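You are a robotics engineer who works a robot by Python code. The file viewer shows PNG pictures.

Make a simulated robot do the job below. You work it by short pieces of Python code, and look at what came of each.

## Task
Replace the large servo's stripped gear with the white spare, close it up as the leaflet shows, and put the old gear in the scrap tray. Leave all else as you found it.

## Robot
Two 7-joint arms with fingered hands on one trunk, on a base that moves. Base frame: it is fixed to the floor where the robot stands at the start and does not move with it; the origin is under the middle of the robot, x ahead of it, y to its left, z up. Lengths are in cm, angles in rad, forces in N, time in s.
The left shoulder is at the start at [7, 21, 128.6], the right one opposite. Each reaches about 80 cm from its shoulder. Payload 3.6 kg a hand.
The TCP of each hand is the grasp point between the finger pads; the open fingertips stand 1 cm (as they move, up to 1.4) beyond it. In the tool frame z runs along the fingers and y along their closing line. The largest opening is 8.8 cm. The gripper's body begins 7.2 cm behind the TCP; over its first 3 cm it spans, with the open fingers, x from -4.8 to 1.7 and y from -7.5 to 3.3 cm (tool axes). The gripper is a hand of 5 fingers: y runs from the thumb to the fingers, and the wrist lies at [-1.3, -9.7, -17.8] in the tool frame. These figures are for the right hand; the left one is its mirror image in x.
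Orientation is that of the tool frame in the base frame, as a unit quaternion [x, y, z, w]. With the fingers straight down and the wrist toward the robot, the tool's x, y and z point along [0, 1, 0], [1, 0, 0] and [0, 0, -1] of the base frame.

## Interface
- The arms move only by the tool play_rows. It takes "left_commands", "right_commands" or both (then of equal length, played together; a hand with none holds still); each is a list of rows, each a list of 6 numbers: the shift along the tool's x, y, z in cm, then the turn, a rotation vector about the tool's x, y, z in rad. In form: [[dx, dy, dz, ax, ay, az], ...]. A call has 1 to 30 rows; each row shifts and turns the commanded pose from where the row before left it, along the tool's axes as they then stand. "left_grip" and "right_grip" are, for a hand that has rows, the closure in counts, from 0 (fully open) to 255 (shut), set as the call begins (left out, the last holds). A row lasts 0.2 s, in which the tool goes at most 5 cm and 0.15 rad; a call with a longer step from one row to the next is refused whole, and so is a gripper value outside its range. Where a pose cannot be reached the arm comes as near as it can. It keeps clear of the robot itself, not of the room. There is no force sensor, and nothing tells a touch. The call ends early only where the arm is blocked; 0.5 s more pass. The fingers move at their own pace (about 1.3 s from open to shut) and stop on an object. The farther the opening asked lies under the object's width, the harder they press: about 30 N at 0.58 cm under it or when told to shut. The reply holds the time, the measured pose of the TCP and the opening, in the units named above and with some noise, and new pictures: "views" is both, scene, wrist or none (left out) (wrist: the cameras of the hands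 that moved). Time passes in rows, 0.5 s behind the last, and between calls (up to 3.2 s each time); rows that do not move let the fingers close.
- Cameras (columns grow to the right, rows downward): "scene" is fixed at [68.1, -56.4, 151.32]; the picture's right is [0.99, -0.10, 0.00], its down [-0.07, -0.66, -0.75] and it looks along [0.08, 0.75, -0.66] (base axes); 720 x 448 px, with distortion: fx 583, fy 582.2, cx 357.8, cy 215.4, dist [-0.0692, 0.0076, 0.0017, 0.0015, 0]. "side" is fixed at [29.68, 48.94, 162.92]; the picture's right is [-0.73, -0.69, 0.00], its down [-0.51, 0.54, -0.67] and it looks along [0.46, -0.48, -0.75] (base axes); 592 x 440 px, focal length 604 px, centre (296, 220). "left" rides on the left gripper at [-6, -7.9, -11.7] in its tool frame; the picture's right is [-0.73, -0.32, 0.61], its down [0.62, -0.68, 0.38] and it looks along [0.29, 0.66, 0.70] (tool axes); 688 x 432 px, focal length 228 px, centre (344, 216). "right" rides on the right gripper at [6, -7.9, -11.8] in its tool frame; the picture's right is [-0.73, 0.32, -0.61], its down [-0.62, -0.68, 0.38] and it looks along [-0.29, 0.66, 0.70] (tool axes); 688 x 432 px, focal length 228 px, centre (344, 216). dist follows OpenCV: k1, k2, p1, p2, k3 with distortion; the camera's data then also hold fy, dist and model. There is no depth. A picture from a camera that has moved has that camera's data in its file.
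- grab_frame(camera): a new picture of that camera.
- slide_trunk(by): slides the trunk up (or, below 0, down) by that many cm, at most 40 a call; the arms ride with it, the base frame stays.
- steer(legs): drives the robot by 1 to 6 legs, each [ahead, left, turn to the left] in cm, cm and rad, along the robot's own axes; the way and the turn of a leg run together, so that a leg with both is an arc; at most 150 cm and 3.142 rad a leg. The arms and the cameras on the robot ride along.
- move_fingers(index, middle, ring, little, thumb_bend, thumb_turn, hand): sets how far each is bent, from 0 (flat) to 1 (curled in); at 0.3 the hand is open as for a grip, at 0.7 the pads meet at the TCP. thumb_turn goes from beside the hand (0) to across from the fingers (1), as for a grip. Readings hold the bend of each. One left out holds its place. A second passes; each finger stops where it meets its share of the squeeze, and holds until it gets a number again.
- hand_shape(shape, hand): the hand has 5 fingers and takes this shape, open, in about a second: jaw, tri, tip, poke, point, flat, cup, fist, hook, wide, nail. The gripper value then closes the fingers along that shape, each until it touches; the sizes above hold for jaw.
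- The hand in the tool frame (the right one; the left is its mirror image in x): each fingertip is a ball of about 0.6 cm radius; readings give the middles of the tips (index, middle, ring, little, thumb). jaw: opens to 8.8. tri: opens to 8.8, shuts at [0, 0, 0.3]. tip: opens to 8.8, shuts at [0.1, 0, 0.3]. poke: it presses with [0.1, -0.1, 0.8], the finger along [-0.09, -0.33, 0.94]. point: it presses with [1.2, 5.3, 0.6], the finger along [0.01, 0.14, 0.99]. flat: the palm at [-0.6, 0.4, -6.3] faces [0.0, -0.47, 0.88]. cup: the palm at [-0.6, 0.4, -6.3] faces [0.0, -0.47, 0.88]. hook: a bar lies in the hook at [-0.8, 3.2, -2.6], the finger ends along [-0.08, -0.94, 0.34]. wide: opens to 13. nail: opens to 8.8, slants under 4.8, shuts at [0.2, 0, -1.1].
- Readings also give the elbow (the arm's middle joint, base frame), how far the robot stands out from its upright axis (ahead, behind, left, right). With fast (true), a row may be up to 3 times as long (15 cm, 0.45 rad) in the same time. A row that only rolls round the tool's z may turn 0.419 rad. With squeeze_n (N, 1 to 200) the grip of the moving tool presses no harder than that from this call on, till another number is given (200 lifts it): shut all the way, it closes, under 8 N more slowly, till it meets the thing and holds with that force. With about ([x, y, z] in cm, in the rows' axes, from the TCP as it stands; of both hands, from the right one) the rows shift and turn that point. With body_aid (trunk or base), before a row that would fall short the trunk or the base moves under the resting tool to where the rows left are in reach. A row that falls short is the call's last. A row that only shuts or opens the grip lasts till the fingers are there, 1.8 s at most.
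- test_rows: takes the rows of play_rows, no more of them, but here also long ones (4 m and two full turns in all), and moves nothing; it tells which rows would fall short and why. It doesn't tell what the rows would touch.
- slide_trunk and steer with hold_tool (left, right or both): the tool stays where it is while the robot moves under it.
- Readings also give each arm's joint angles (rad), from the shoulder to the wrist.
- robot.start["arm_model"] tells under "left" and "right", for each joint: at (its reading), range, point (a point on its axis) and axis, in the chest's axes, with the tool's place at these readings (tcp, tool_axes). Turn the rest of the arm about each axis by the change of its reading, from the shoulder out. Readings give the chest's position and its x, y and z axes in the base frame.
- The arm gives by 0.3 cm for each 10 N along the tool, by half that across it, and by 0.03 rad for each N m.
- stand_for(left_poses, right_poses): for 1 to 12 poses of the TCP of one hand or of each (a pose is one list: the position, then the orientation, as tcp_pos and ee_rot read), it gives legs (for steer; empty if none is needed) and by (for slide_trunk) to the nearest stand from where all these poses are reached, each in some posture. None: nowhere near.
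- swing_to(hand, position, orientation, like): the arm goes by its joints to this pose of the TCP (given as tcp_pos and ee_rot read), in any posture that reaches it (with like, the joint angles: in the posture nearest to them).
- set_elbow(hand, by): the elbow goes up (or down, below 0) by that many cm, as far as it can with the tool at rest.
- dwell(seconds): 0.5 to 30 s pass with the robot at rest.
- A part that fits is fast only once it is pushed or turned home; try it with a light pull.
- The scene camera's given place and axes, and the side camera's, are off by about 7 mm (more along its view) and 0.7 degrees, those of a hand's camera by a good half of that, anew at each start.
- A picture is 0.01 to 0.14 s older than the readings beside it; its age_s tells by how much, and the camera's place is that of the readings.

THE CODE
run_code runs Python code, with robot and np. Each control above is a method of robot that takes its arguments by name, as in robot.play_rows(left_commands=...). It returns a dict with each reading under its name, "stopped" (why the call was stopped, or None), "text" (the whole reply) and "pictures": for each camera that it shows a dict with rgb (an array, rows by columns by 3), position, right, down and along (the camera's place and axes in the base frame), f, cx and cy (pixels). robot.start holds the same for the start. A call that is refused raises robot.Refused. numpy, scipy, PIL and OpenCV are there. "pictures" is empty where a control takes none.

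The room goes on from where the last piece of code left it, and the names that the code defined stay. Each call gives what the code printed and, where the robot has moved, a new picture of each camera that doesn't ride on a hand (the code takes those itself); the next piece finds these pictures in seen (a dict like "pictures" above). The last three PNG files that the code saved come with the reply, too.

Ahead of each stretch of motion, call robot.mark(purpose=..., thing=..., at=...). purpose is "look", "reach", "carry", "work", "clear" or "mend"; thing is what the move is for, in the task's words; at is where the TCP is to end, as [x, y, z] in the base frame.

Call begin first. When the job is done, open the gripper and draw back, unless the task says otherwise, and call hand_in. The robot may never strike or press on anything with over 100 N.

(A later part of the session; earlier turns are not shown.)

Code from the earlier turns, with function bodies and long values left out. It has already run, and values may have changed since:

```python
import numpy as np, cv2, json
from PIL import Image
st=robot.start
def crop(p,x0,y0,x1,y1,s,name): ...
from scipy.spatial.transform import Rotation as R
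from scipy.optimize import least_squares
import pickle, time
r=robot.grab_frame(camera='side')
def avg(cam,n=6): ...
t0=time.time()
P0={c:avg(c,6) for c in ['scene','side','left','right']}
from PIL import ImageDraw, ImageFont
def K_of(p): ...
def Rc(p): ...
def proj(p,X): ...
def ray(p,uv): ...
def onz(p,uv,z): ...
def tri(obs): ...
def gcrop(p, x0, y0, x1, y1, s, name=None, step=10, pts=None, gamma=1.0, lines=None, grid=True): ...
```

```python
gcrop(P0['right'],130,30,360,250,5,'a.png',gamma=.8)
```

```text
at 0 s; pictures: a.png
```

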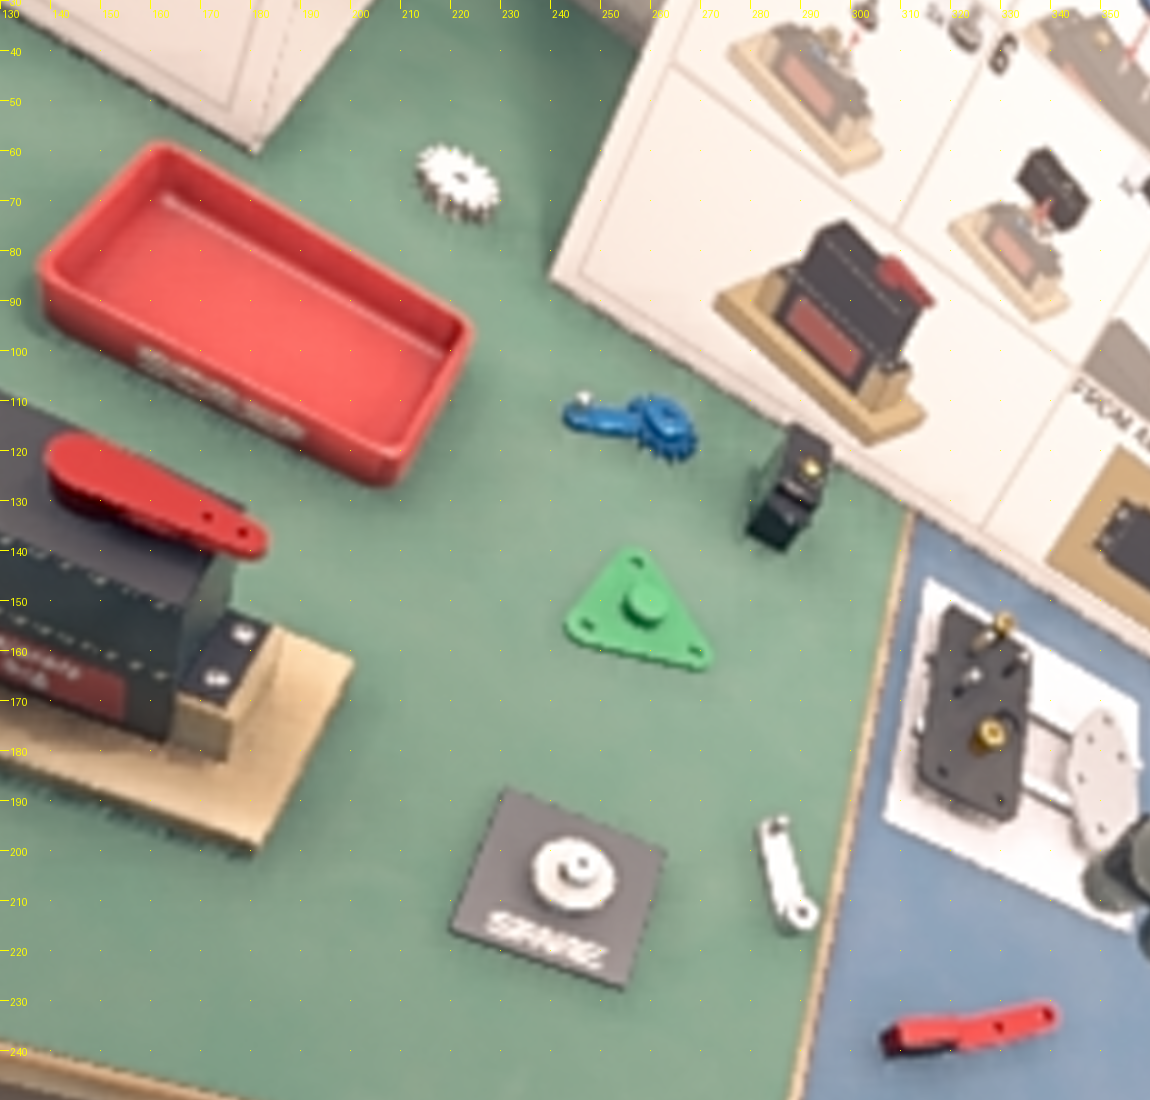

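```python
O={
'hornO':dict(side=(267.25,308.0),scene=(299.9,212.75),right=(178.4,136.6)),
'hornI':dict(side=(265.1,312.0),scene=(298.6,210),right=(171.4,133.2)),
'spare':dict(side=(301.5,284.1),scene=(321.4,284.5),right=(246.6,202.6)),
'cardA':dict(side=(293.4,273.0),scene=(344.5,298.4),right=(263.4,200.4)),
'cardB':dict(side=(323.5,283.75),scene=(313.25,310),right=(255,227.4),left=(479.2,77.8)),
'cardC':dict(side=(310.4,309.5),scene=(299.75,286.6),right=(220,215.6),left=(461.7,103)),
'cardD':dict(side=(279.75,298.25),scene=(330.25,275.75),right=(231,187.4),left=(437,101.2)),
'bd+f':dict(side=(217.1,387.5),left=(376.7,169.7)),
'bd+n':dict(side=(259.75,405.6),right=(50.4,152.6),left=(401.3,180.8)),
'bd-n':dict(side=(295.9,332.5),scene=(290.4,262.5),right=(181.6,199),left=(441.7,123.3)),
'bd-f':dict(scene=(327,250),right=(201,162)),
'cv+f':dict(side=(233.5,351),scene=(294.4,191.25),right=(105,96.4)),
'cv+n':dict(side=(256,360.4),scene=(276,195.6),right=(84.4,116.4)),
'cv-n':dict(side=(277.1,319),scene=(290,220.25),right=(167.6,151)),
'cv-f':dict(side=(255.25,311.5),scene=(309.4,214.4),right=(179.4,131.4)),
'sc+f':dict(side=(238.1,371.9),left=(384.8,156)),
'sc+n':dict(side=(248.75,375.9),right=(87,131.4),left=(390.7,157.8)),
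'sc-n':dict(scene=(298.4,237.4),right=(173.4,165.6),left=(417.3,120.5)),
'sc-f':dict(scene=(307,234.1),right=(178.6,156.8)),
'g1':dict(side=(220,268.8),scene=(395.2,259.2),right=(257.4,142.4),left=(398.7,92.7)),
'g2':dict(side=(239,280.2),scene=(372.8,263.5),right=(247.4,154.8),left=(409.2,96.2)),
'g3':dict(side=(242.4,260.8),scene=(390,275.7),right=(269.2,160),left=(414.8,81.8)),
'wg':dict(side=(114.2,289.4),scene=(429.8,198.8),right=(222.2,65.6)),
'ss':dict(side=(201.2,225.8),scene=(438.8,249.2),right=(292.4,123.4)),
'bp':dict(side=(178.6,271.6),scene=(412.3,231.8),right=(246.8,109.6)),
'wl':dict(side=(308.6,250),scene=(353.8,318.5),right=(290.4,212.6)),
'post':dict(side=(265.2,201.6),scene=(436.8,315),right=(328.4,176.6)),
}
def adj(p,d):
    q=dict(p); Rm=Rc(p); M=R.from_rotvec(d[3:6]).as_matrix()@Rm
    q['right'],q['down'],q['along']=M; q['position']=p['position']+d[:3]@Rm
    return q
cams=['scene','side','left','right']; names=list(O)
X0=np.array([tri([(P0[c],O[n][c]) for c in O[n]])[0] for n in names])
sig={'scene':[.4,.4,.7,.007,.007,.007],'side':[.4,.4,.7,.007,.007,.007],'left':[.22,.22,.35,.004,.004,.004],'right':[.22,.22,.35,.004,.004,.004]}
def res(v):
    D=v[:24].reshape(4,6); X=v[24:].reshape(-1,3); C={c:adj(P0[c],D[i]) for i,c in enumerate(cams)}
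    r=[(proj(C[c],X[j])[0]-O[n][c])/.4 for j,n in enumerate(names) for c in O[n]]
    r+=[D[i]/sig[c] for i,c in enumerate(cams)]
    return np.concatenate(r)
s=least_squares(res,np.r_[np.zeros(24),X0.ravel()],loss='soft_l1')
D=s.x[:24].reshape(4,6); print(np.round(D,4)); X=dict(zip(names,s.x[24:].reshape(-1,3)))
DC=dict(zip(cams,D))
C0={c:adj(P0[c],DC[c]) for c in cams}
for n in names: print(n,np.round(X[n],2),[tuple(np.round(proj(C0[c],X[n])[0]-O[n][c],1).tolist()) for c in O[n]])
```

```text
[[ 4.7800e-02  1.0840e-01 -1.3847e+00 -4.8000e-03 -2.8000e-03 -4.5000e-03]
 [-1.1560e-01 -9.6600e-02  9.9330e-01  5.8000e-03  2.3000e-03 -3.2000e-03]
 [ 8.1000e-02 -6.2800e-02 -1.6950e-01 -5.0000e-03 -1.5000e-03  4.3000e-03]
 [-2.5860e-01 -9.2200e-02 -2.5490e-01 -8.0000e-04  1.7000e-03  2.0000e-03]]
hornO [66.32 16.67 88.89] [(0.3, 0.2), (0.2, -0.0), (0.0, -0.1)]
hornI [66.1  17.36 88.89] [(0.1, 0.0), (0.0, 0.1), (-0.0, -0.1)]
spare [68.97  6.6  81.9 ] [(0.2, 0.1), (0.1, 0.0), (0.0, -0.2)]
cardA [72.5   4.9  79.99] [(-0.1, -0.0), (-0.2, 0.1), (0.1, -0.0)]
cardB [67.34  3.07 79.96] [(-0.1, 0.0), (-0.1, -0.1), (0.2, 0.2), (-0.0, 0.1)]
cardC [65.45  8.24 79.99] [(0.4, 0.0), (0.4, 0.1), (-0.4, 0.1), (-0.3, -0.3)]
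cardD [70.58 10.11 79.99] [(0.0, 0.1), (-0.0, 0.3), (-0.1, 0.0), (-0.4, -0.4)]
bd+f [65.91 27.76 81.01] [(0.0, -0.0), (-0.0, 0.1)]
bd+n [59.63 25.39 80.65] [(-0.3, -0.0), (-0.1, 0.4), (-0.2, -0.3)]
bd-n [63.96 13.27 80.73] [(0.0, 0.1), (-0.2, 0.1), (0.1, -0.7), (0.2, 0.0)]
bd-f [70.45 15.58 80.82] [(0.0, -0.0), (-0.0, 0.0)]
cv+f [65.43 24.3  87.61] [(-0.2, 0.0), (-0.3, -0.5), (0.1, 0.2)]
cv+n [62.17 23.14 87.62] [(-0.3, -0.4), (-0.2, 0.4), (-0.1, 0.0)]
cv-n [64.63 16.46 87.62] [(0.1, -0.1), (0.6, -0.3), (-0.1, 0.2)]
cv-f [67.86 17.72 87.54] [(0.0, 0.1), (0.1, -0.3), (0.0, 0.2)]
sc+f [64.33 24.81 83.75] [(0.1, -0.2), (-0.1, 0.3)]
sc+n [62.81 24.18 83.68] [(0.1, -0.2), (0.0, -0.2), (0.4, 0.5)]
sc-n [65.68 16.26 83.72] [(0.0, -0.1), (0.0, -0.1), (0.3, 0.1)]
sc-f [67.15 16.8  83.78] [(-0.1, 0.2), (0.0, -0.2)]
g1 [82.1  12.81 80.05] [(-0.0, 0.2), (0.1, -0.1), (-0.0, 0.1), (-0.0, -0.2)]
g2 [78.08 12.22 80.05] [(-0.2, -0.1), (-0.1, -0.1), (0.1, 0.3), (0.0, 0.0)]
g3 [80.6   9.03 80.06] [(-0.1, -0.0), (-0.0, -0.1), (0.0, 0.1), (0.1, 0.0)]
wg [91.21 27.73 80.66] [(0.1, 0.1), (0.1, -0.1), (0.0, -0.0)]
ss [88.93 10.52 83.93] [(-0.1, -0.2), (-0.1, 0.1), (-0.1, 0.0)]
bp [86.05 18.36 81.05] [(0.1, 0.2), (0.0, -0.1), (0.2, -0.0)]
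wl [ 7.352e+01 -5.000e-02  8.079e+01] [(0.1, 0.0), (-0.1, 0.1), (0.0, -0.3)]
post [86.07 -2.01 82.33] [(-0.1, -0.1), (-0.1, 0.1), (-0.1, -0.1)]
at 0 s; pictures: none, as the robot has not moved
```

```python
def warp_plane(p,o,ex,ey,W,H,s):
    g=np.stack(np.meshgrid(np.arange(int(W*s))/s,np.arange(int(H*s))/s),-1).reshape(-1,2)
    Xw=o+g[:,:1]*ex+g[:,1:]*ey
    uv=proj(p,Xw).reshape(int(H*s),int(W*s),2).astype(np.float32)
    im=p['rgbf'] if 'rgbf' in p else p['rgb'].astype(np.float32)
    return np.clip(cv2.remap(im,uv[...,0],uv[...,1],cv2.INTER_CUBIC),0,255).astype(np.uint8)
TL,e=tri([(C0['scene'],(521.5,75)),(C0['side'],(13.5,134.5))]);print(TL,e)
BL,e=tri([(C0['scene'],(433.7,215.7)),(C0['side'],(137.5,276)),(C0['right'],(240,85))]);print(BL,e)
BR,e=tri([(C0['scene'],(590,389.5)),(C0['side'],(249,128.5)),(C0['right'],(383,175))]);print(BR,e)
ex=(BR-BL)/np.linalg.norm(BR-BL); ey=(BL-TL); ey-=ex*(ey@ex); Hh=np.linalg.norm(ey); ey/=Hh; Ww=np.linalg.norm(BR-BL)
print(Ww,Hh)
for c,n in zip(['scene','side','right'],'abc'):
    Image.fromarray(warp_plane(C0[c],TL,ex,ey,Ww,Hh,38)).save(n+'.png')
```

```text
[105.0161359   28.23196065 106.0219338 ] [-0.4  0.4 -0.3 -0.4]
[91.0608155  23.31590299 80.1555478 ] [-0.1 -0.1 -0.1 -0.1 -0.1  0.3]
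[105.45284409 -16.00765277  79.9666029 ] [-0.6  0.4 -1.  -0.9 -0.1  0.3]
41.8749116408584 29.799069401836267
at 0 s; pictures: a.png, b.png, c.png
```

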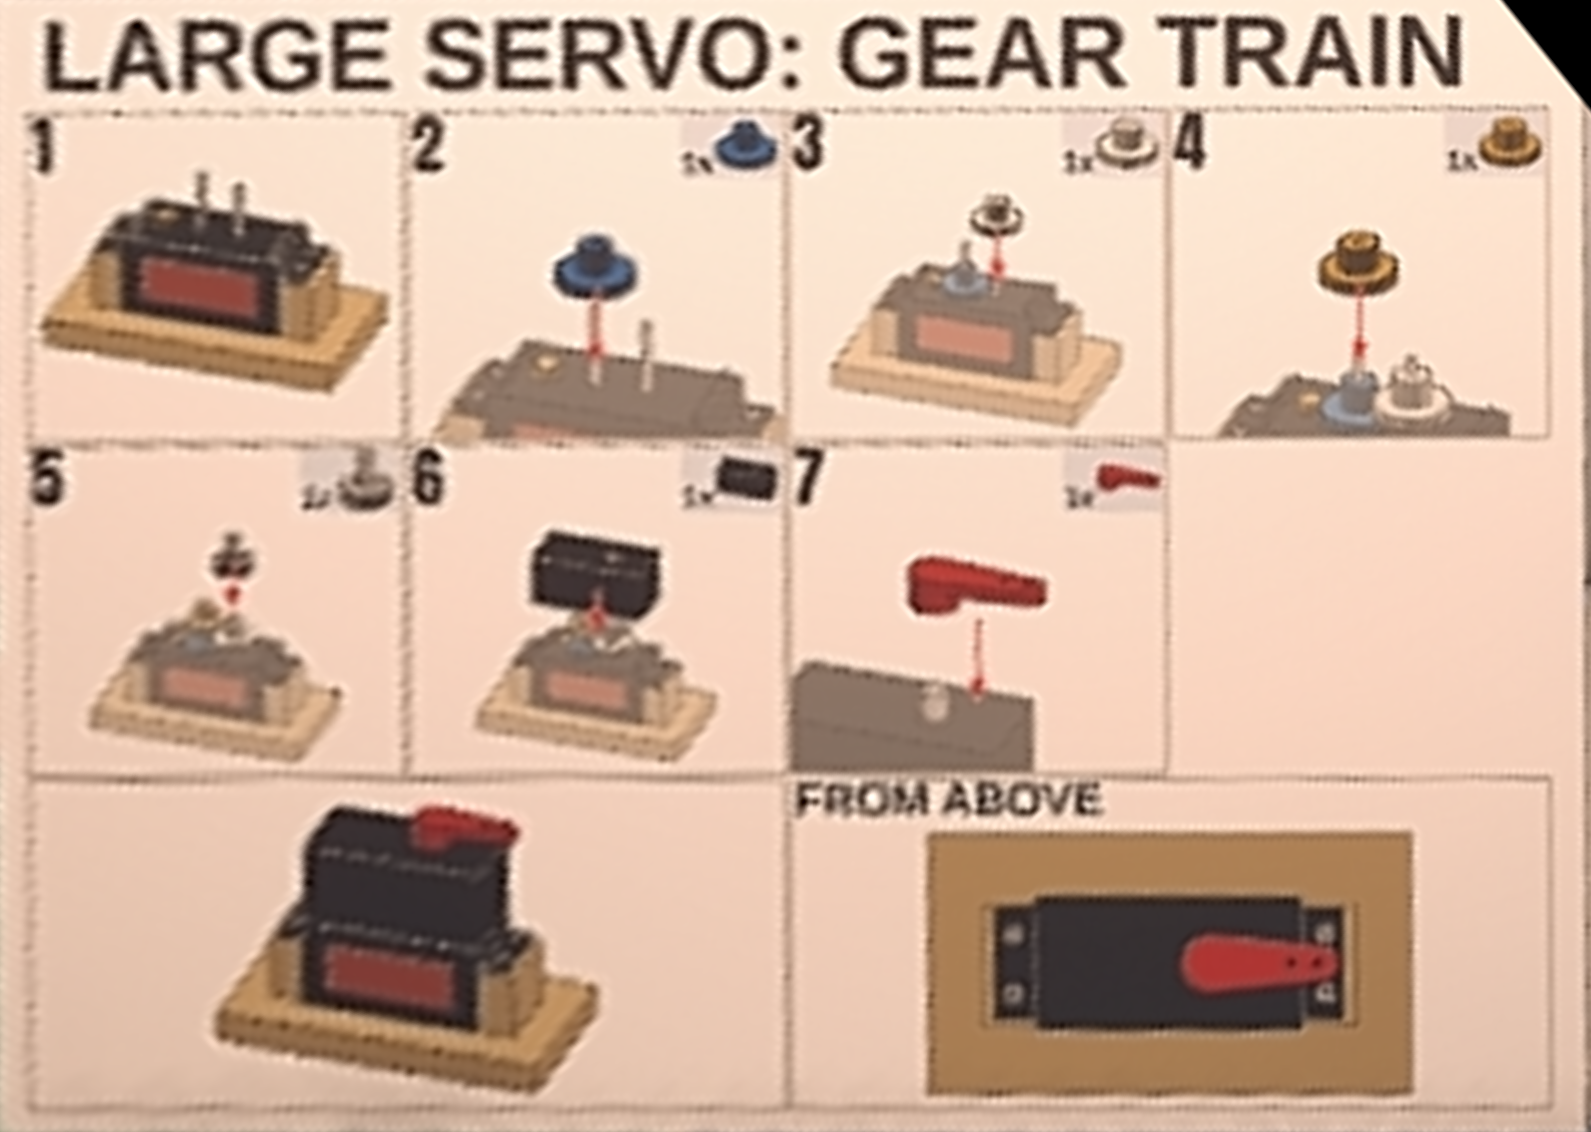

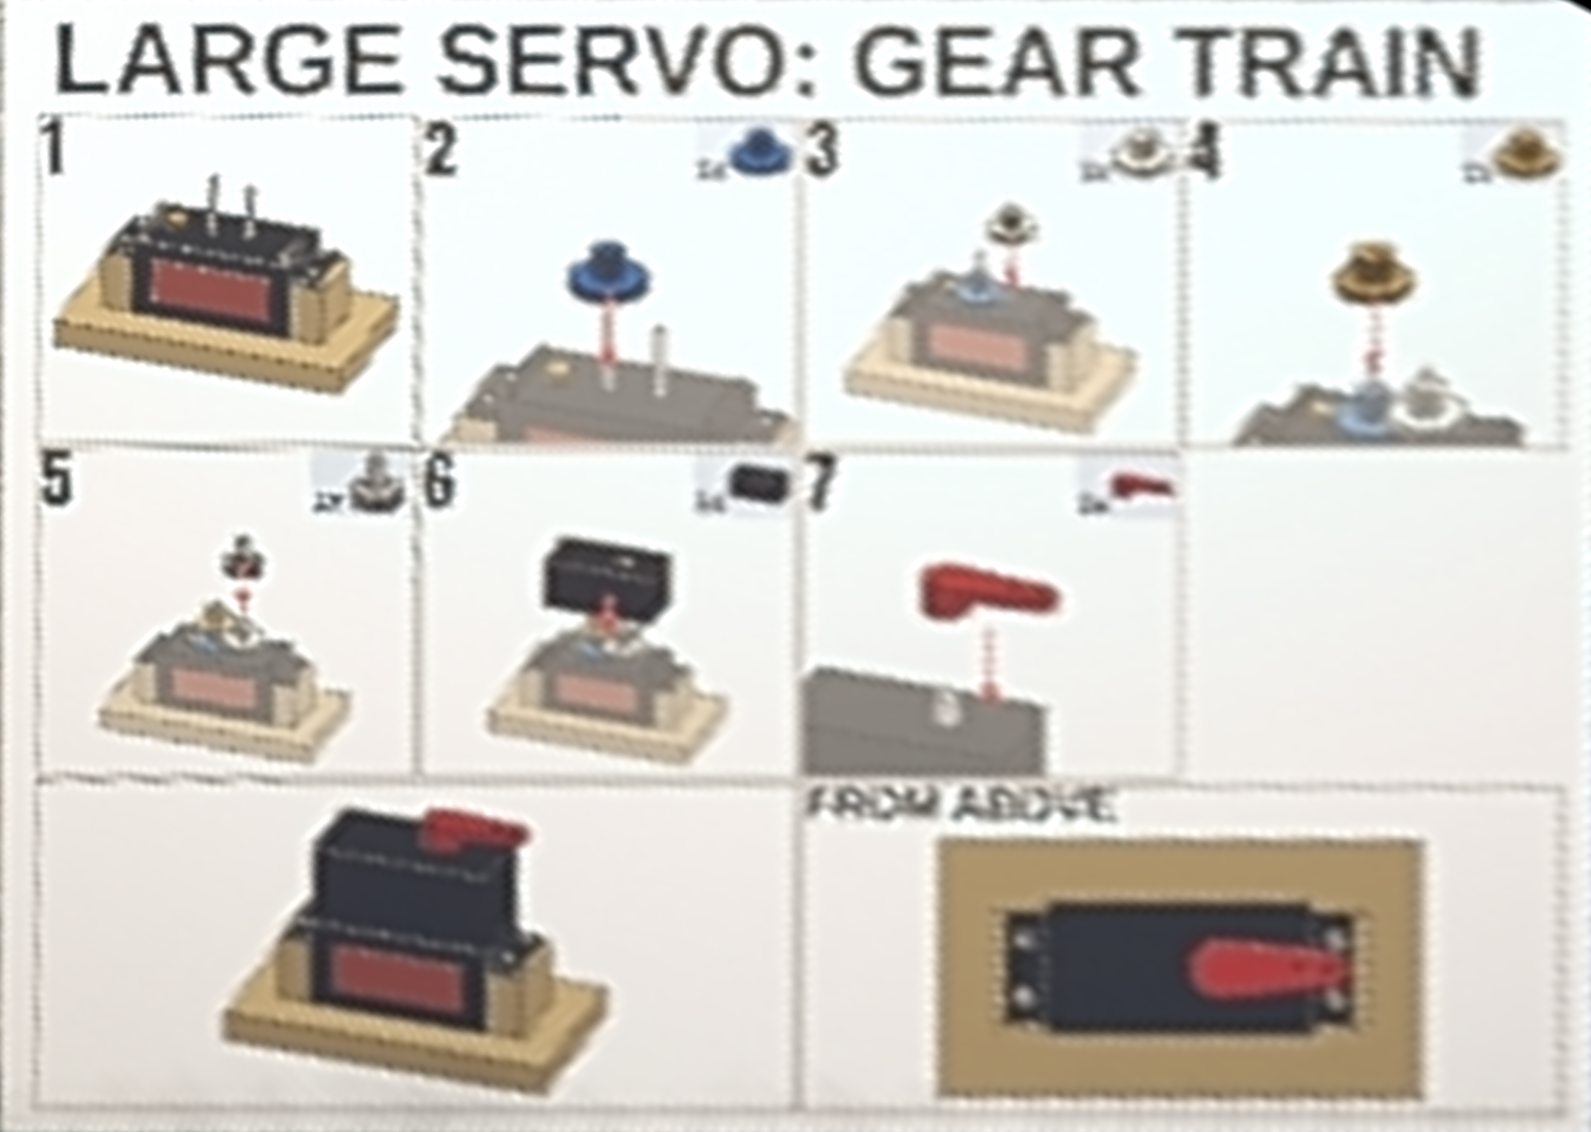

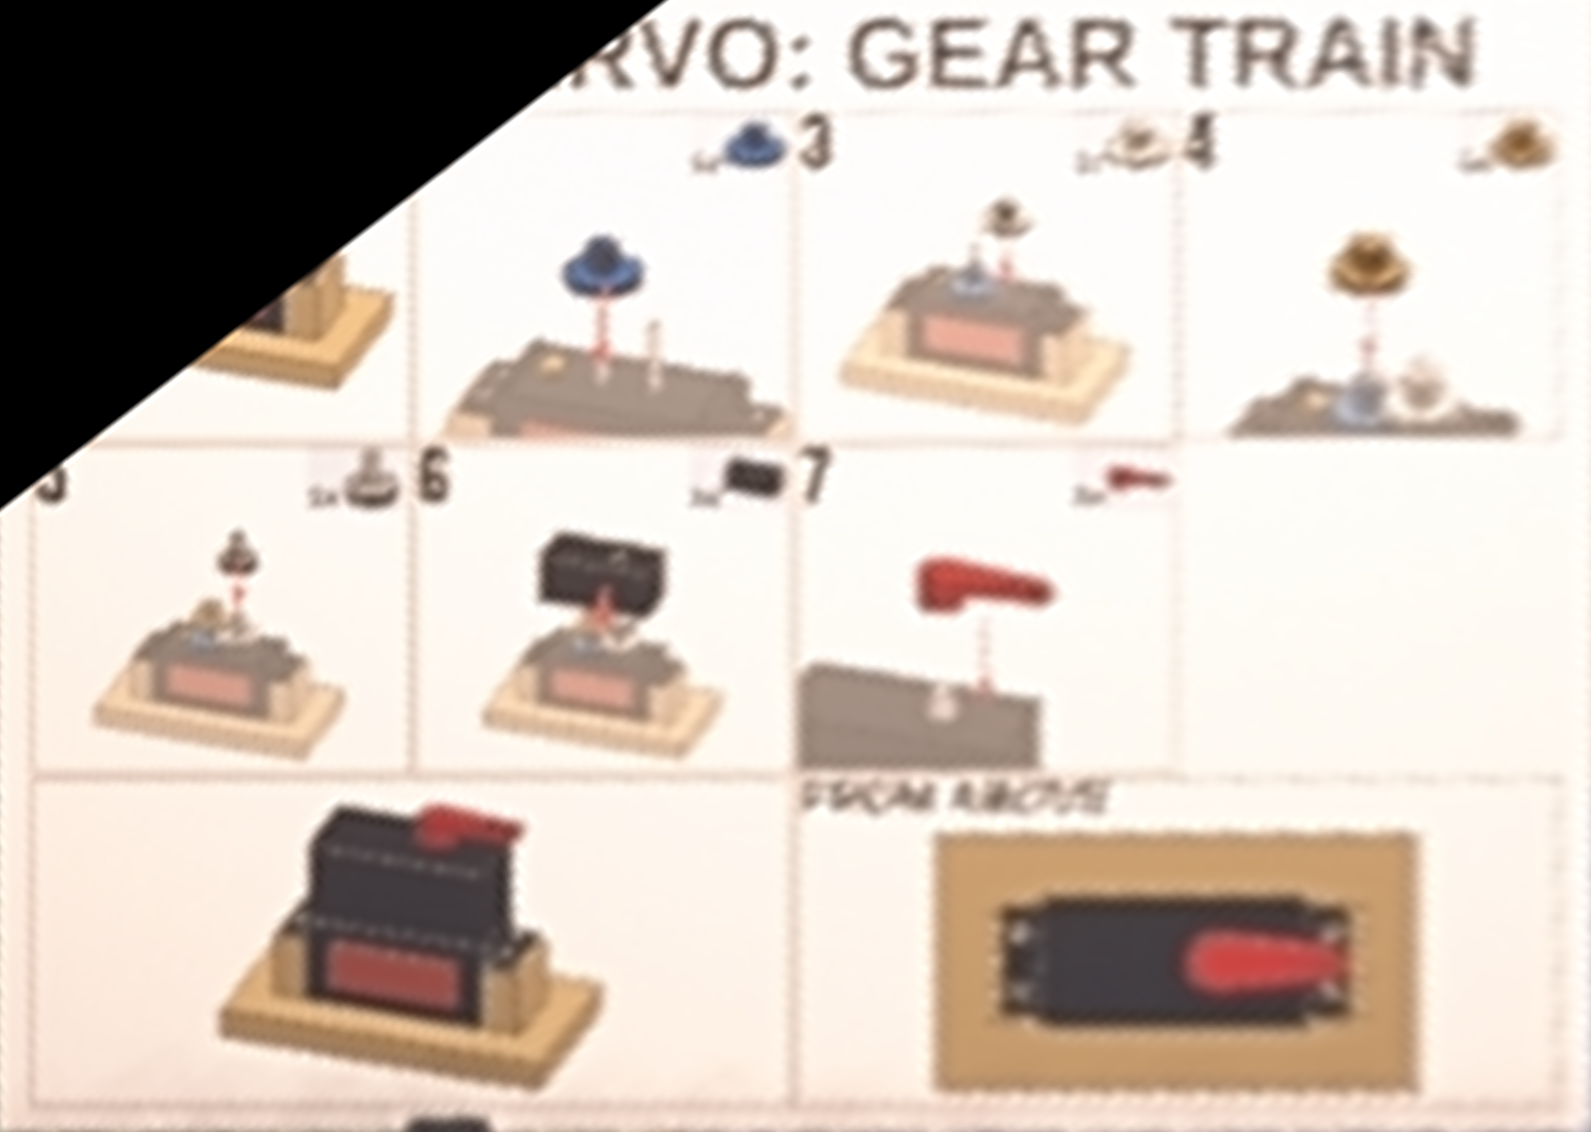

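```python
a1=X['cv-n']-X['cv+n'];a2=X['cv-f']-X['cv+f'];a3=X['bd-n']-X['bd+n'];a4=X['hornO']-X['hornI']
for a in (a1,a2,a3,a4): print(np.degrees(np.arctan2(a[1],a[0])),np.linalg.norm(a))
th=np.radians(-70.2)
eu=np.array([np.cos(th),np.sin(th),0]); ev=np.array([-np.sin(th),np.cos(th),0]); ez=np.array([0,0,1.])
So=np.mean([X[k] for k in ['cv-n','cv+n','cv-f','cv+f']],0)*[1,1,0]
def W(u,v,z): return So+u*eu+v*ev+z*ez
def UV(P): 
    d=np.array(P)-So; return np.array([d@eu,d@ev,d@ez])
for n in X: print(n,np.round(UV(X[n]),2))
def ortho(p,z,u0,u1,v0,v1,s,name=None,step=1,gamma=.85):
    im=warp_plane(p,W(u0,v1,z),eu,-ev,u1-u0,v1-v0,s)
    im=((im/255.)**gamma*255).astype(np.uint8)
    I=Image.fromarray(im);D=ImageDraw.Draw(I,'RGBA')
    for u in np.arange(np.ceil(u0/step)*step,u1,step):
        D.line([((u-u0)*s,0),((u-u0)*s,I.size[1])],fill=(255,255,0,60)); D.text(((u-u0)*s+2,2),'%g'%u,fill=(255,255,0,255))
    for v in np.arange(np.ceil(v0/step)*step,v1,step):
        D.line([(0,(v1-v)*s),(I.size[0],(v1-v)*s)],fill=(255,255,0,60)); D.text((2,(v1-v)*s+2),'%g'%v,fill=(255,255,0,255))
    if name:I.save(name)
    return I
def stack(ims,name,axis=0):
    A=[np.array(i) for i in ims]
    if axis==0:
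        w=max(a.shape[1] for a in A); A=[np.pad(a,((0,4),(0,w-a.shape[1]),(0,0))) for a in A]
    else:
        h=max(a.shape[0] for a in A); A=[np.pad(a,((0,h-a.shape[0]),(0,4),(0,0))) for a in A]
    Image.fromarray(np.concatenate(A,axis)).save(name)
ortho(C0['side'],79.75,-22,30,-14,32,22,'a.png',5)
stack([ortho(C0[c],88.89,-4,6,-2,2,90) for c in ['side','scene','right']],'b.png')
```

```text
-69.81668378339575 7.121995557916387
-69.7110381104627 7.0224100930419615
-70.29785883040806 12.866120879409452
-72.10355197192743 0.7185559408607152
hornO [ 3.950e+00 -5.000e-02  8.889e+01]
hornI [ 3.230e+00 -2.000e-02  8.889e+01]
spare [14.33 -0.96 81.9 ]
cardA [17.12  1.78 79.99]
cardB [17.1  -3.69 79.96]
cardC [11.59 -3.72 79.99]
cardD [11.57  1.74 79.99]
bd+f [-6.62  3.33 81.01]
bd+n [-6.52 -3.39 80.65]
bd-n [ 6.35 -3.41 80.73]
bd-f [ 6.37  3.47 80.82]
cv+f [-3.53  1.7  87.61]
cv+n [-3.54 -1.76 87.62]
cv-n [ 3.58 -1.71 87.62]
cv-f [ 3.49  1.76 87.54]
sc+f [-4.38  0.84 83.75]
sc+n [-4.3  -0.81 83.68]
sc-n [ 4.12 -0.79 83.72]
sc-f [ 4.11  0.79 83.78]
g1 [12.93 13.5  80.05]
g2 [12.12  9.51 80.05]
g3 [15.98 10.81 80.06]
wg [ 1.98 27.12 80.66]
ss [17.4  19.14 83.93]
bp [ 9.04 19.09 81.05]
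wl [22.12  1.07 80.79]
post [28.22 12.21 82.33]
at 0 s; pictures: a.png, b.png
```

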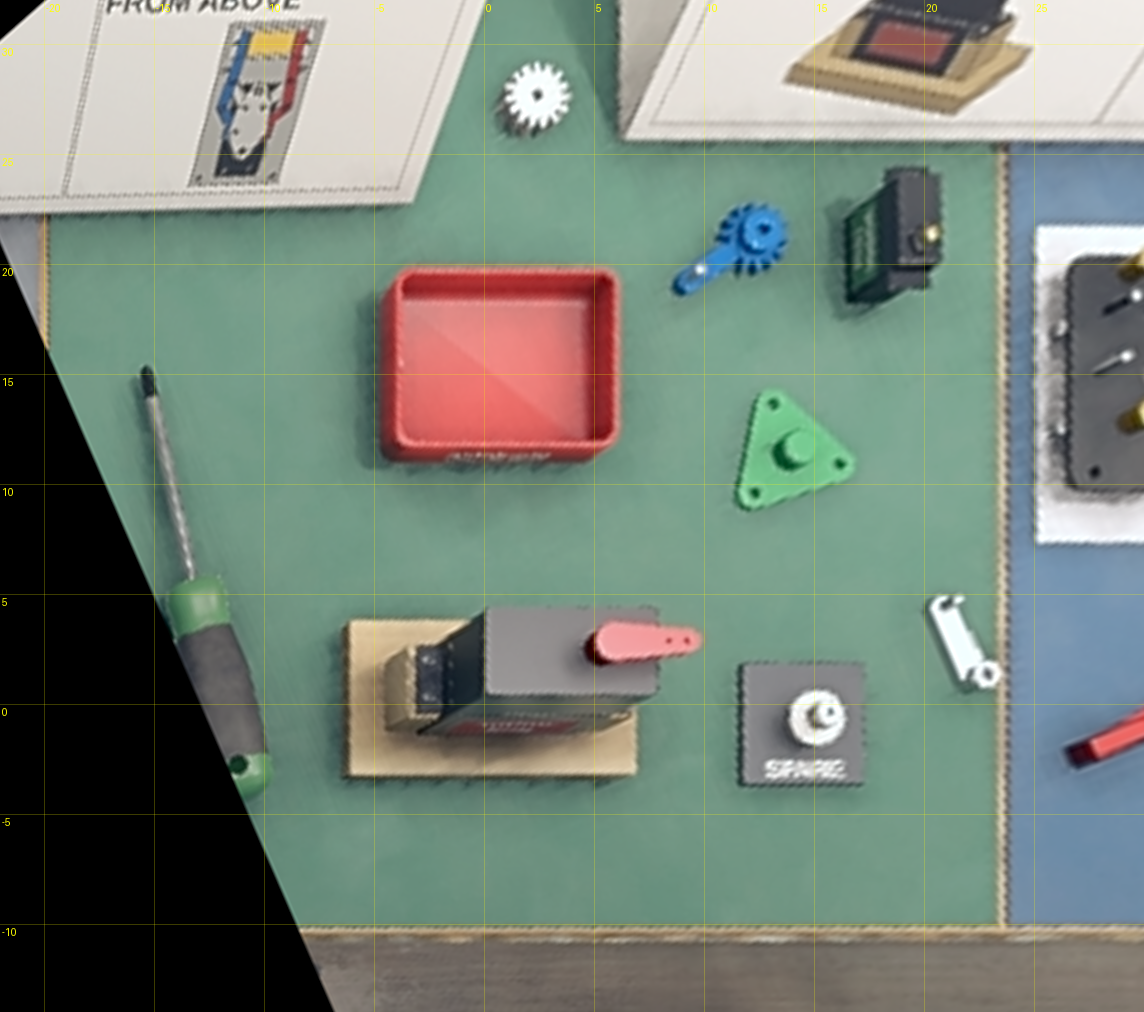

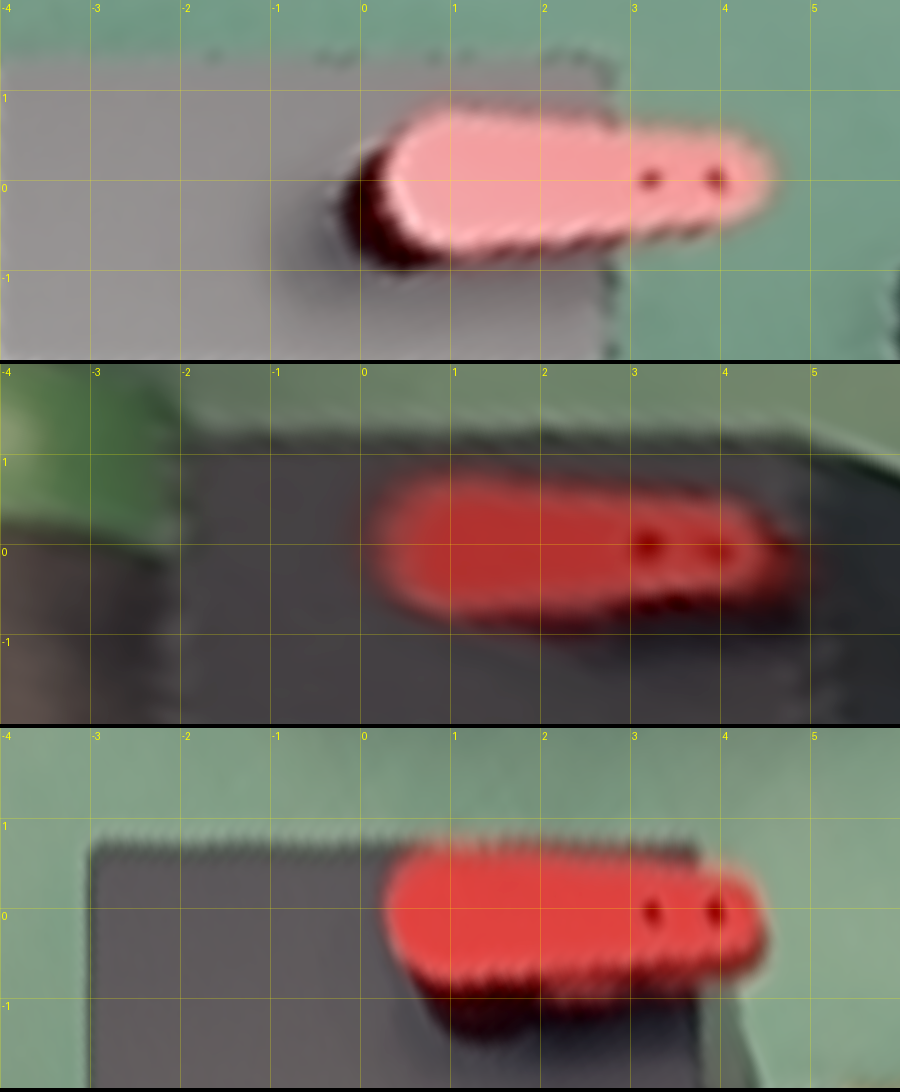

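```python
AM=st['arm_model']
def fk(h,q):
    m=AM[h]; T=np.eye(4); pts=[]
    for i in range(7):
        a=np.array(m['axis'][i]);a/=np.linalg.norm(a);p=np.array(m['point'][i])
        pts.append(T[:3,:3]@p+T[:3,3])
        Rm=R.from_rotvec(a*(q[i]-m['at'][i])).as_matrix(); Ti=np.eye(4);Ti[:3,:3]=Rm;Ti[:3,3]=p-Rm@p; T=T@Ti
    return T[:3,:3]@np.array(m['tcp'])+T[:3,3], T[:3,:3]@np.array(m['tool_axes']).T, pts
def ik(h,p,Rm,q0=None):
    m=AM[h]; rg=np.array(m['range']); mid=rg.mean(1); hw=(rg[:,1]-rg[:,0])/2
    q0=np.array(m['at']) if q0 is None else q0
    def f(q):
        P,M,_=fk(h,q); return np.r_[(P-p),30*R.from_matrix(M@Rm.T).as_rotvec(),0.15*((q-mid)/hw)**3]
    s=least_squares(f,np.clip(q0,rg[:,0]+1e-3,rg[:,1]-1e-3),bounds=(rg[:,0],rg[:,1]))
    return s.x,np.linalg.norm(s.fun[:6]),np.min(np.minimum(s.x-rg[:,0],rg[:,1]-s.x))
def Rdown(yaw):
    c,s=np.cos(yaw),np.sin(yaw); y=np.array([c,s,0]); z=np.array([0,0,-1.]); return np.array([np.cross(y,z),y,z]).T
for zc in (128.6,120):
  for vb,ub in [(-42,0),(-46,0),(-50,0),(-46,5),(-46,-5)]:
    out=[]
    for h,(u,v,z) in [('right',(1,0,86)),('right',(1,0,95)),('right',(14,-1,81)),('right',(1,14,83)),('right',(5,-7,81)),('left',(1,0,88.5)),('left',(1,0,95))]:
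        q,e,mg=ik(h,np.array([v-vb,-(u-ub),z-zc]),Rdown(0)); out.append('%.2f/%.2f'%(e,mg))
    print(zc,vb,ub,out)
print(UV([0,0,0]))
q,e,mg=ik('right',np.array([46,-1,86-128.6]),Rdown(0));print(np.round(q,2),np.round(fk('right',q)[2],1))
q,e,mg=ik('left',np.array([46,-1,88-128.6]),Rdown(0));print(np.round(q,2),np.round(fk('left',q)[2],1))
# floor things seen by cameras
for c,uv in [('right',(361,322)),('right',(437,318)),('right',(381,316)),('left',(423,350)),('left',(655,44)),('left',(592,370)),('side',(412,220)),('side',(507,72)),('scene',(250,328))]:
    print(c,uv,np.round(UV(onz(C0[c],uv,1.5)),1))
```

```text
128.6 -42 0 ['0.00/0.20', '0.00/0.23', '1.68/0.00', '0.00/0.29', '0.00/0.00', '0.00/0.07', '0.62/0.00']
128.6 -46 0 ['0.00/0.24', '0.00/0.27', '0.71/0.00', '0.00/0.38', '0.00/0.00', '0.00/0.06', '0.61/0.00']
128.6 -50 0 ['0.00/0.27', '0.00/0.31', '0.01/0.00', '0.00/0.39', '0.00/0.02', '0.00/0.22', '0.00/0.24']
128.6 -46 5 ['0.00/0.26', '0.00/0.27', '0.00/0.00', '0.00/0.35', '0.00/0.13', '0.00/0.06', '0.00/0.19']
128.6 -46 -5 ['0.00/0.13', '0.00/0.25', '1.87/0.00', '0.00/0.33', '0.63/0.00', '0.00/0.05', '0.99/0.00']
120 -42 0 ['0.00/0.23', '0.00/0.30', '0.00/0.00', '0.00/0.40', '0.00/0.04', '1.90/0.00', '0.00/0.25']
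120 -46 0 ['0.00/0.27', '0.00/0.31', '0.00/0.07', '0.00/0.47', '0.00/0.15', '0.00/0.22', '0.00/0.27']
120 -50 0 ['0.00/0.31', '0.00/0.33', '0.00/0.15', '0.00/0.53', '0.00/0.20', '0.00/0.25', '0.00/0.29']
120 -46 5 ['0.00/0.27', '0.00/0.31', '0.00/0.15', '0.00/0.45', '0.00/0.17', '0.00/0.21', '0.00/0.25']
120 -46 -5 ['0.00/0.25', '0.00/0.29', '0.00/0.05', '0.00/0.47', '0.00/0.05', '0.00/0.22', '0.00/0.26']
[ -2.8282999  -68.09071255   0.        ]
[ 1.4   0.21 -2.22  1.74 -2.62  1.15 -1.08] [[  6.7 -14.4   0. ]
 [  6.7 -21.2   0. ]
 [ 15.6 -23.1  -1.5]
 [ 36.4 -25.4  -7. ]
 [ 38.3 -18.2 -13.2]
 [ 36.3  -2.3 -24.8]
 [ 39.6  -2.3 -29.2]]
[ 0.09 -0.14 -0.55  1.75 -0.4  -1.35  0.52] [[  6.7  14.1   0. ]
 [  6.7  20.9   0.1]
 [  7.6  19.6  -9. ]
 [ 12.   15.  -29.7]
 [ 20.3   9.8 -29.4]
 [ 36.3   0.3 -22.8]
 [ 39.6   0.3 -27.2]]
right (361, 322) [108.6  -3.    1.5]
right (437, 318) [189.4   9.3   1.5]
right (381, 316) [125.7   2.6   1.5]
left (423, 350) [-48.6  -3.8   1.5]
left (655, 44) [108.6  -4.2   1.5]
left (592, 370) [-14.  -43.1   1.5]
side (412, 220) [107.9  -3.7   1.5]
side (507, 72) [211.1 -17.7   1.5]
scene (250, 328) [-47.1  -3.5   1.5]
at 0 s; pictures: none, as the robot has not moved
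```

```python
def ikm(h,p,Rm,q0):
    m=AM[h]; rg=np.array(m['range'])
    def f(q):
        P,M,_=fk(h,q); mg=np.minimum(q-rg[:,0],rg[:,1]-q)
        return np.r_[(P-p),30*R.from_matrix(M@Rm.T).as_rotvec(),0.1*np.exp(-mg/0.25)]
    s=least_squares(f,np.clip(q0,rg[:,0]+1e-3,rg[:,1]-1e-3),bounds=(rg[:,0],rg[:,1]),max_nfev=40)
    return s.x,np.linalg.norm(s.fun[:6]),np.min(np.minimum(s.x-rg[:,0],rg[:,1]-s.x))
qR=np.array([1.4,0.21,-2.0,1.74,-2.5,1.15,-1.2]); qL=np.array([0.6,0.9,0.9,1.7,0.3,-1.1,0.6])
t0=time.time()
for zc in (124,118):
 for hd in (0,-0.17):
  for vb,ub in [(-52,0),(-52,6),(-56,3)]:
    out=[]
    for h,(u,v,z) in [('right',(1,0,86)),('right',(1,0,95)),('right',(14,-1,81)),('right',(1,14,83)),('right',(5,-7,81)),('left',(1,0,88.5)),('left',(1,0,95))]:
        Rb=R.from_euler('z',-hd).as_matrix()
        q,e,mg=ikm(h,Rb@np.array([v-vb,-(u-ub),z-zc]),Rdown(-hd),qR if h=='right' else qL); out.append('%.1f/%.2f'%(e,mg))
    print(zc,hd,vb,ub,out)
print(time.time()-t0)
for h,q0 in (('right',qR),('left',qL),('left',np.array(AM['left']['at']))):
    q,e,mg=ikm(h,np.array([52,2,86-122]),Rdown(0),q0);print(np.round(q,2),np.round(fk(h,q)[2][3],1),mg)
```

```text
124 0 -52 0 ['0.0/0.37', '0.0/0.33', '0.0/0.13', '0.0/0.41', '0.0/0.17', '0.0/0.01', '0.0/0.24']
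124 0 -52 6 ['0.0/0.34', '0.0/0.34', '0.0/0.20', '0.1/0.08', '0.0/0.27', '0.0/0.01', '0.0/0.23']
124 0 -56 3 ['0.0/0.39', '0.0/0.36', '0.0/0.25', '2.1/0.14', '0.0/0.26', '0.0/0.04', '0.0/0.25']
124 -0.17 -52 0 ['0.0/0.41', '0.0/0.37', '0.0/0.22', '1.2/0.02', '0.0/0.22', '0.0/0.01', '0.0/0.16']
124 -0.17 -52 6 ['0.0/0.30', '0.0/0.27', '0.0/0.28', '3.3/0.00', '0.0/0.30', '0.0/0.00', '0.0/0.18']
124 -0.17 -56 3 ['0.0/0.33', '0.0/0.36', '0.0/0.34', '5.3/0.00', '0.0/0.31', '0.0/0.03', '0.0/0.22']
118 0 -52 0 ['0.0/0.35', '0.0/0.35', '0.0/0.25', '0.0/0.50', '0.0/0.25', '0.0/0.22', '0.0/0.22']
118 0 -52 6 ['0.0/0.34', '0.0/0.29', '0.0/0.32', '0.0/0.29', '0.0/0.26', '0.0/0.25', '0.0/0.24']
118 0 -56 3 ['0.0/0.35', '0.0/0.32', '0.0/0.36', '0.3/0.13', '0.0/0.32', '0.0/0.12', '0.0/0.26']
118 -0.17 -52 0 ['0.0/0.39', '0.0/0.31', '0.0/0.33', '0.0/0.14', '0.0/0.31', '0.0/0.21', '0.0/0.18']
118 -0.17 -52 6 ['0.0/0.28', '0.0/0.26', '0.0/0.39', '1.6/0.00', '0.0/0.24', '0.0/0.11', '0.0/0.17']
118 -0.17 -56 3 ['0.0/0.35', '0.0/0.33', '0.0/0.44', '3.5/0.00', '0.0/0.37', '0.0/0.22', '0.0/0.25']
9.8068208694458
[ 1.56  0.14 -2.17  1.61 -2.36  1.06 -1.24] [ 37.4 -23.   -1.8] 0.35310852663029735
[ 0.23 -0.26 -0.33  1.71 -0.37 -1.39  0.28] [ 16.2  12.1 -27.9] 0.026000447309159513
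[ 1.2   0.4  -1.7   1.71  0.52 -1.28  1.54] [ 33.9  30.3 -10.9] 0.13858391162915717
at 0 s; pictures: none, as the robot has not moved
```

```python
LOG=[]
def show(r,keys=None):
    LOG.append(r)
    print(r['text'] if keys is None else {k:r[k] for k in keys})
robot.mark(purpose='reach',thing="large servo's red horn",at=[round(float(x),1) for x in W(1.3,0,89)])
r=robot.steer(legs=[[17.7,-1.8,0.345]]); show(r)
print(UV([*r['robot x, y, heading'][:2],0]))
P1={c:avg(c,5) for c in ['left','right']}
gcrop(P1['right'],0,0,688,432,2,'a.png',step=50); gcrop(P1['left'],0,0,688,432,2,'b.png',step=50)
```

```text
time: 2.1
left_tcp_pos: [43.17, 43.8, 102.72]
left_ee_rot: [0.573, 0.819, -0.002, 0.001]
left_grip_width: 8.76
left_shape: jaw
left_bend: [0.3, 0.3, 0.3, 0.3, 0.3, 0.97]
left_fingertips: [[-0.46, 4.88, 0.23], [0.93, 5.01, 0.32], [2.27, 4.94, 0.01], [3.61, 4.73, -1.6], [-0.06, -5.02, 0.11]]
left_joint angles: [-0.55, 1.311, 0.311, 2.464, 0.752, -1.145, 0.885]
left_elbow: [5.4, 51.21, 120.92]
right_tcp_pos: [71.88, 19.2, 103.73]
right_ee_rot: [0.574, 0.819, -0.001, 0.0]
right_grip_width: 8.74
right_shape: jaw
right_bend: [0.3, 0.3, 0.3, 0.3, 0.3, 0.97]
right_fingertips: [[0.49, 4.97, 0.25], [-0.93, 4.99, 0.28], [-2.34, 5.02, -0.02], [-3.52, 4.76, -1.65], [0.02, -5.07, 0.02]]
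right_joint angles: [1.335, 0.394, -1.484, 1.679, -2.41, 1.408, -1.822]
right_elbow: [61.58, -14.84, 121.81]
trunk travel left (down, up): [-82.2, 11.8]
robot x, y, heading: [18.16, 1.75, 0.348]
stands out: [63.4, 26.7, 58.5, 36.1]
chest position: [18.17, 1.6, 128.56]
chest axes: [[0.9399, 0.3415, -0.0035], [-0.3415, 0.9399, -0.0014], [0.0028, 0.0025, 1.0]]
[  1.67663939 -50.41152642   0.        ]
at 2 s; pictures: scene, side, a.png, b.png
```

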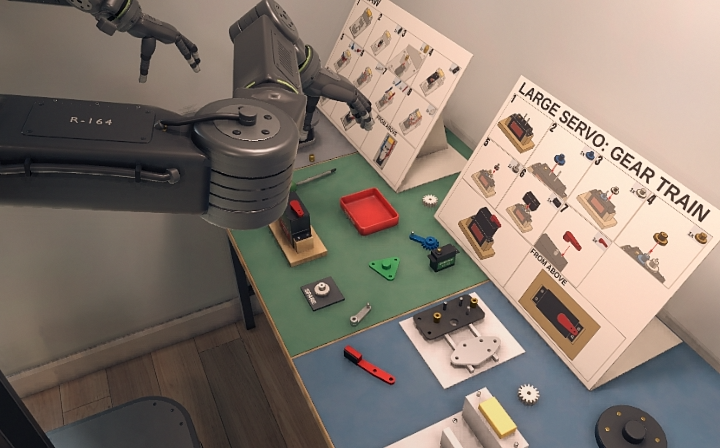

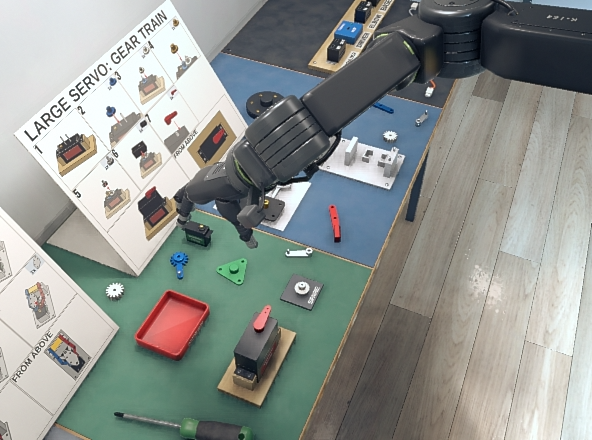

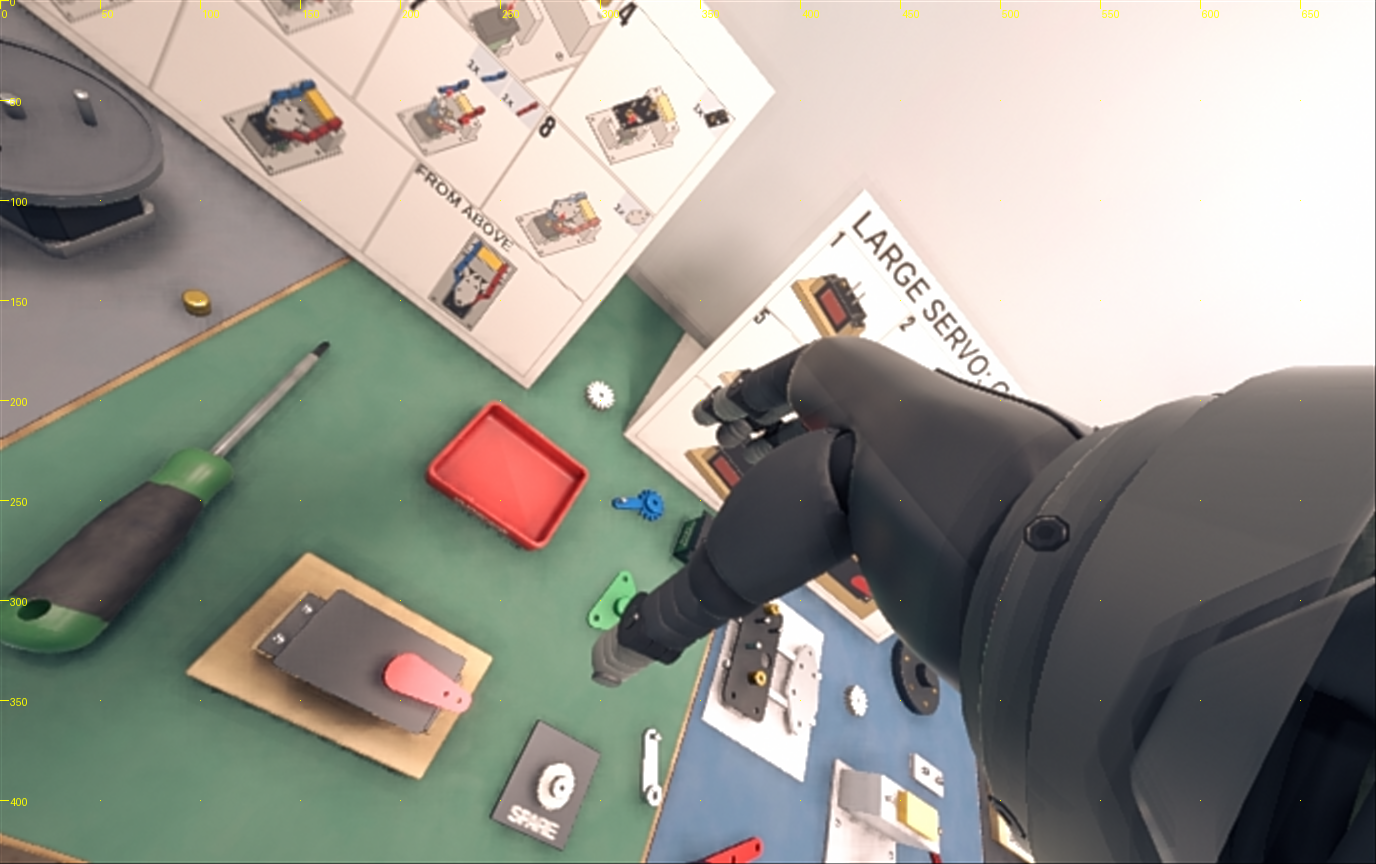

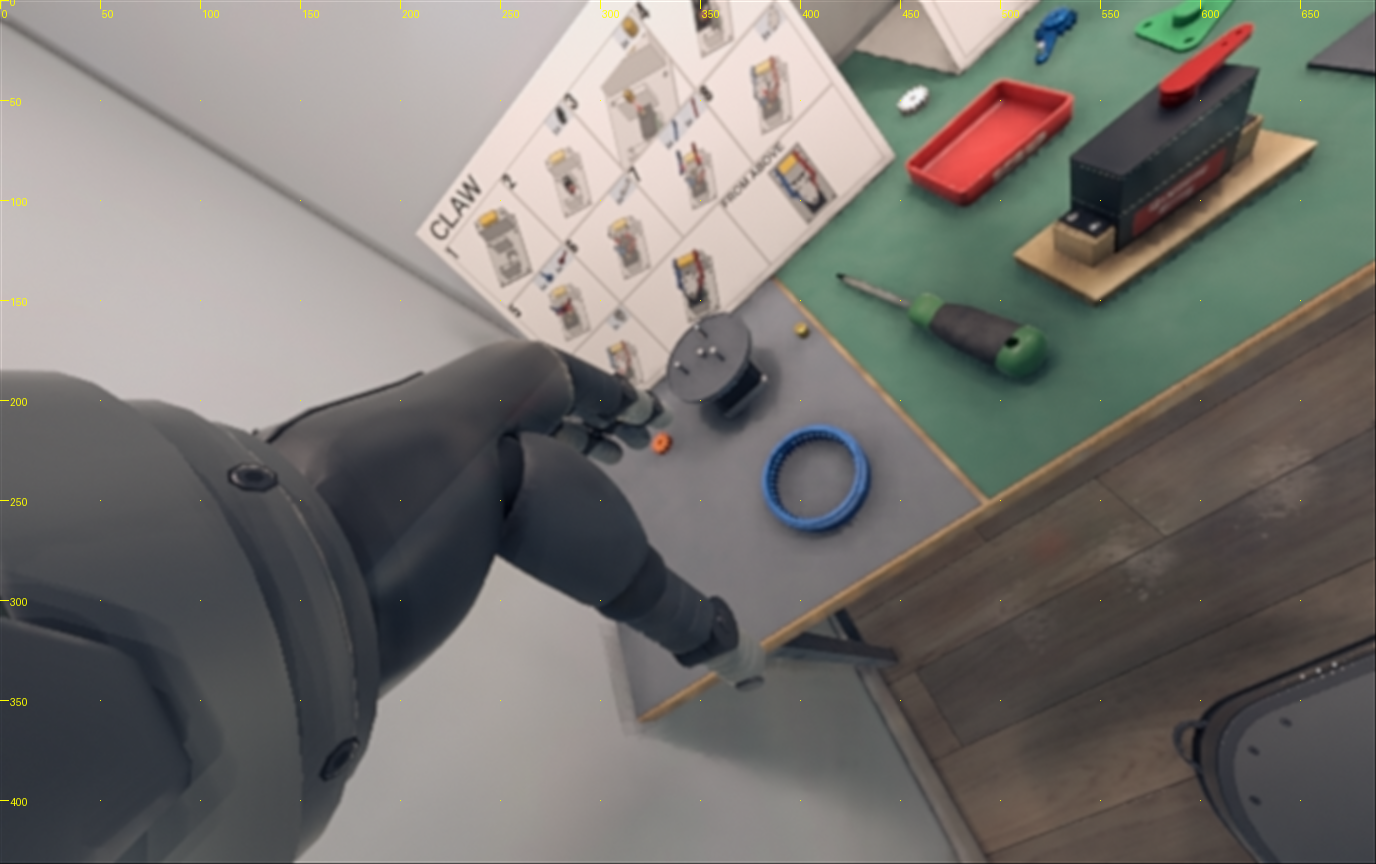

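```python
C1={c:adj(P1[c],DC[c]) for c in P1}
pts=np.array(list(X.values()))
gcrop(C1['right'],85,255,345,430,5,'a.png',pts=proj(C1['right'],pts))
gcrop(C1['left'],440,0,688,160,5,'b.png',pts=proj(C1['left'],pts))
def pose(r,h): return np.array(r[h+'_tcp_pos'],float),R.from_quat(r[h+'_ee_rot']).as_matrix()
for rr,PP in ((st,P0),(r,P1)):
  for h in ('left','right'):
    p,M=pose(rr,h); print(h,np.round(M.T@(PP[h]['position']-p),3),np.round(Rc(PP[h])@M,4).tolist())
print(r['left_tcp_pos'],r['left_ee_rot'],P1['left']['position'],P1['left']['right'])
```

```text
left [ -5.94  -7.97 -11.61] [[-0.7263, -0.3232, 0.6067], [0.6229, -0.6827, 0.3821], [0.2907, 0.6554, 0.6971]]
right [  6.007  -7.953 -11.765] [[-0.7276, 0.3205, -0.6065], [-0.6219, -0.6812, 0.3862], [-0.2894, 0.6582, 0.695]]
left [ -6.013  -7.684 -11.74 ] [[-0.7254, -0.3223, 0.6083], [0.6233, -0.6824, 0.3818], [0.2921, 0.6561, 0.6959]]
right [  6.008  -7.759 -12.044] [[-0.7257, 0.3242, -0.6069], [-0.6235, -0.6828, 0.3808], [-0.291, 0.6547, 0.6976]]
[43.17, 43.8, 102.72] [0.573, 0.819, -0.002, 0.001] [ 38.02  35.57 114.5 ] [-0.0546 -0.7946 -0.6047]
at 2 s; pictures: a.png, b.png
```

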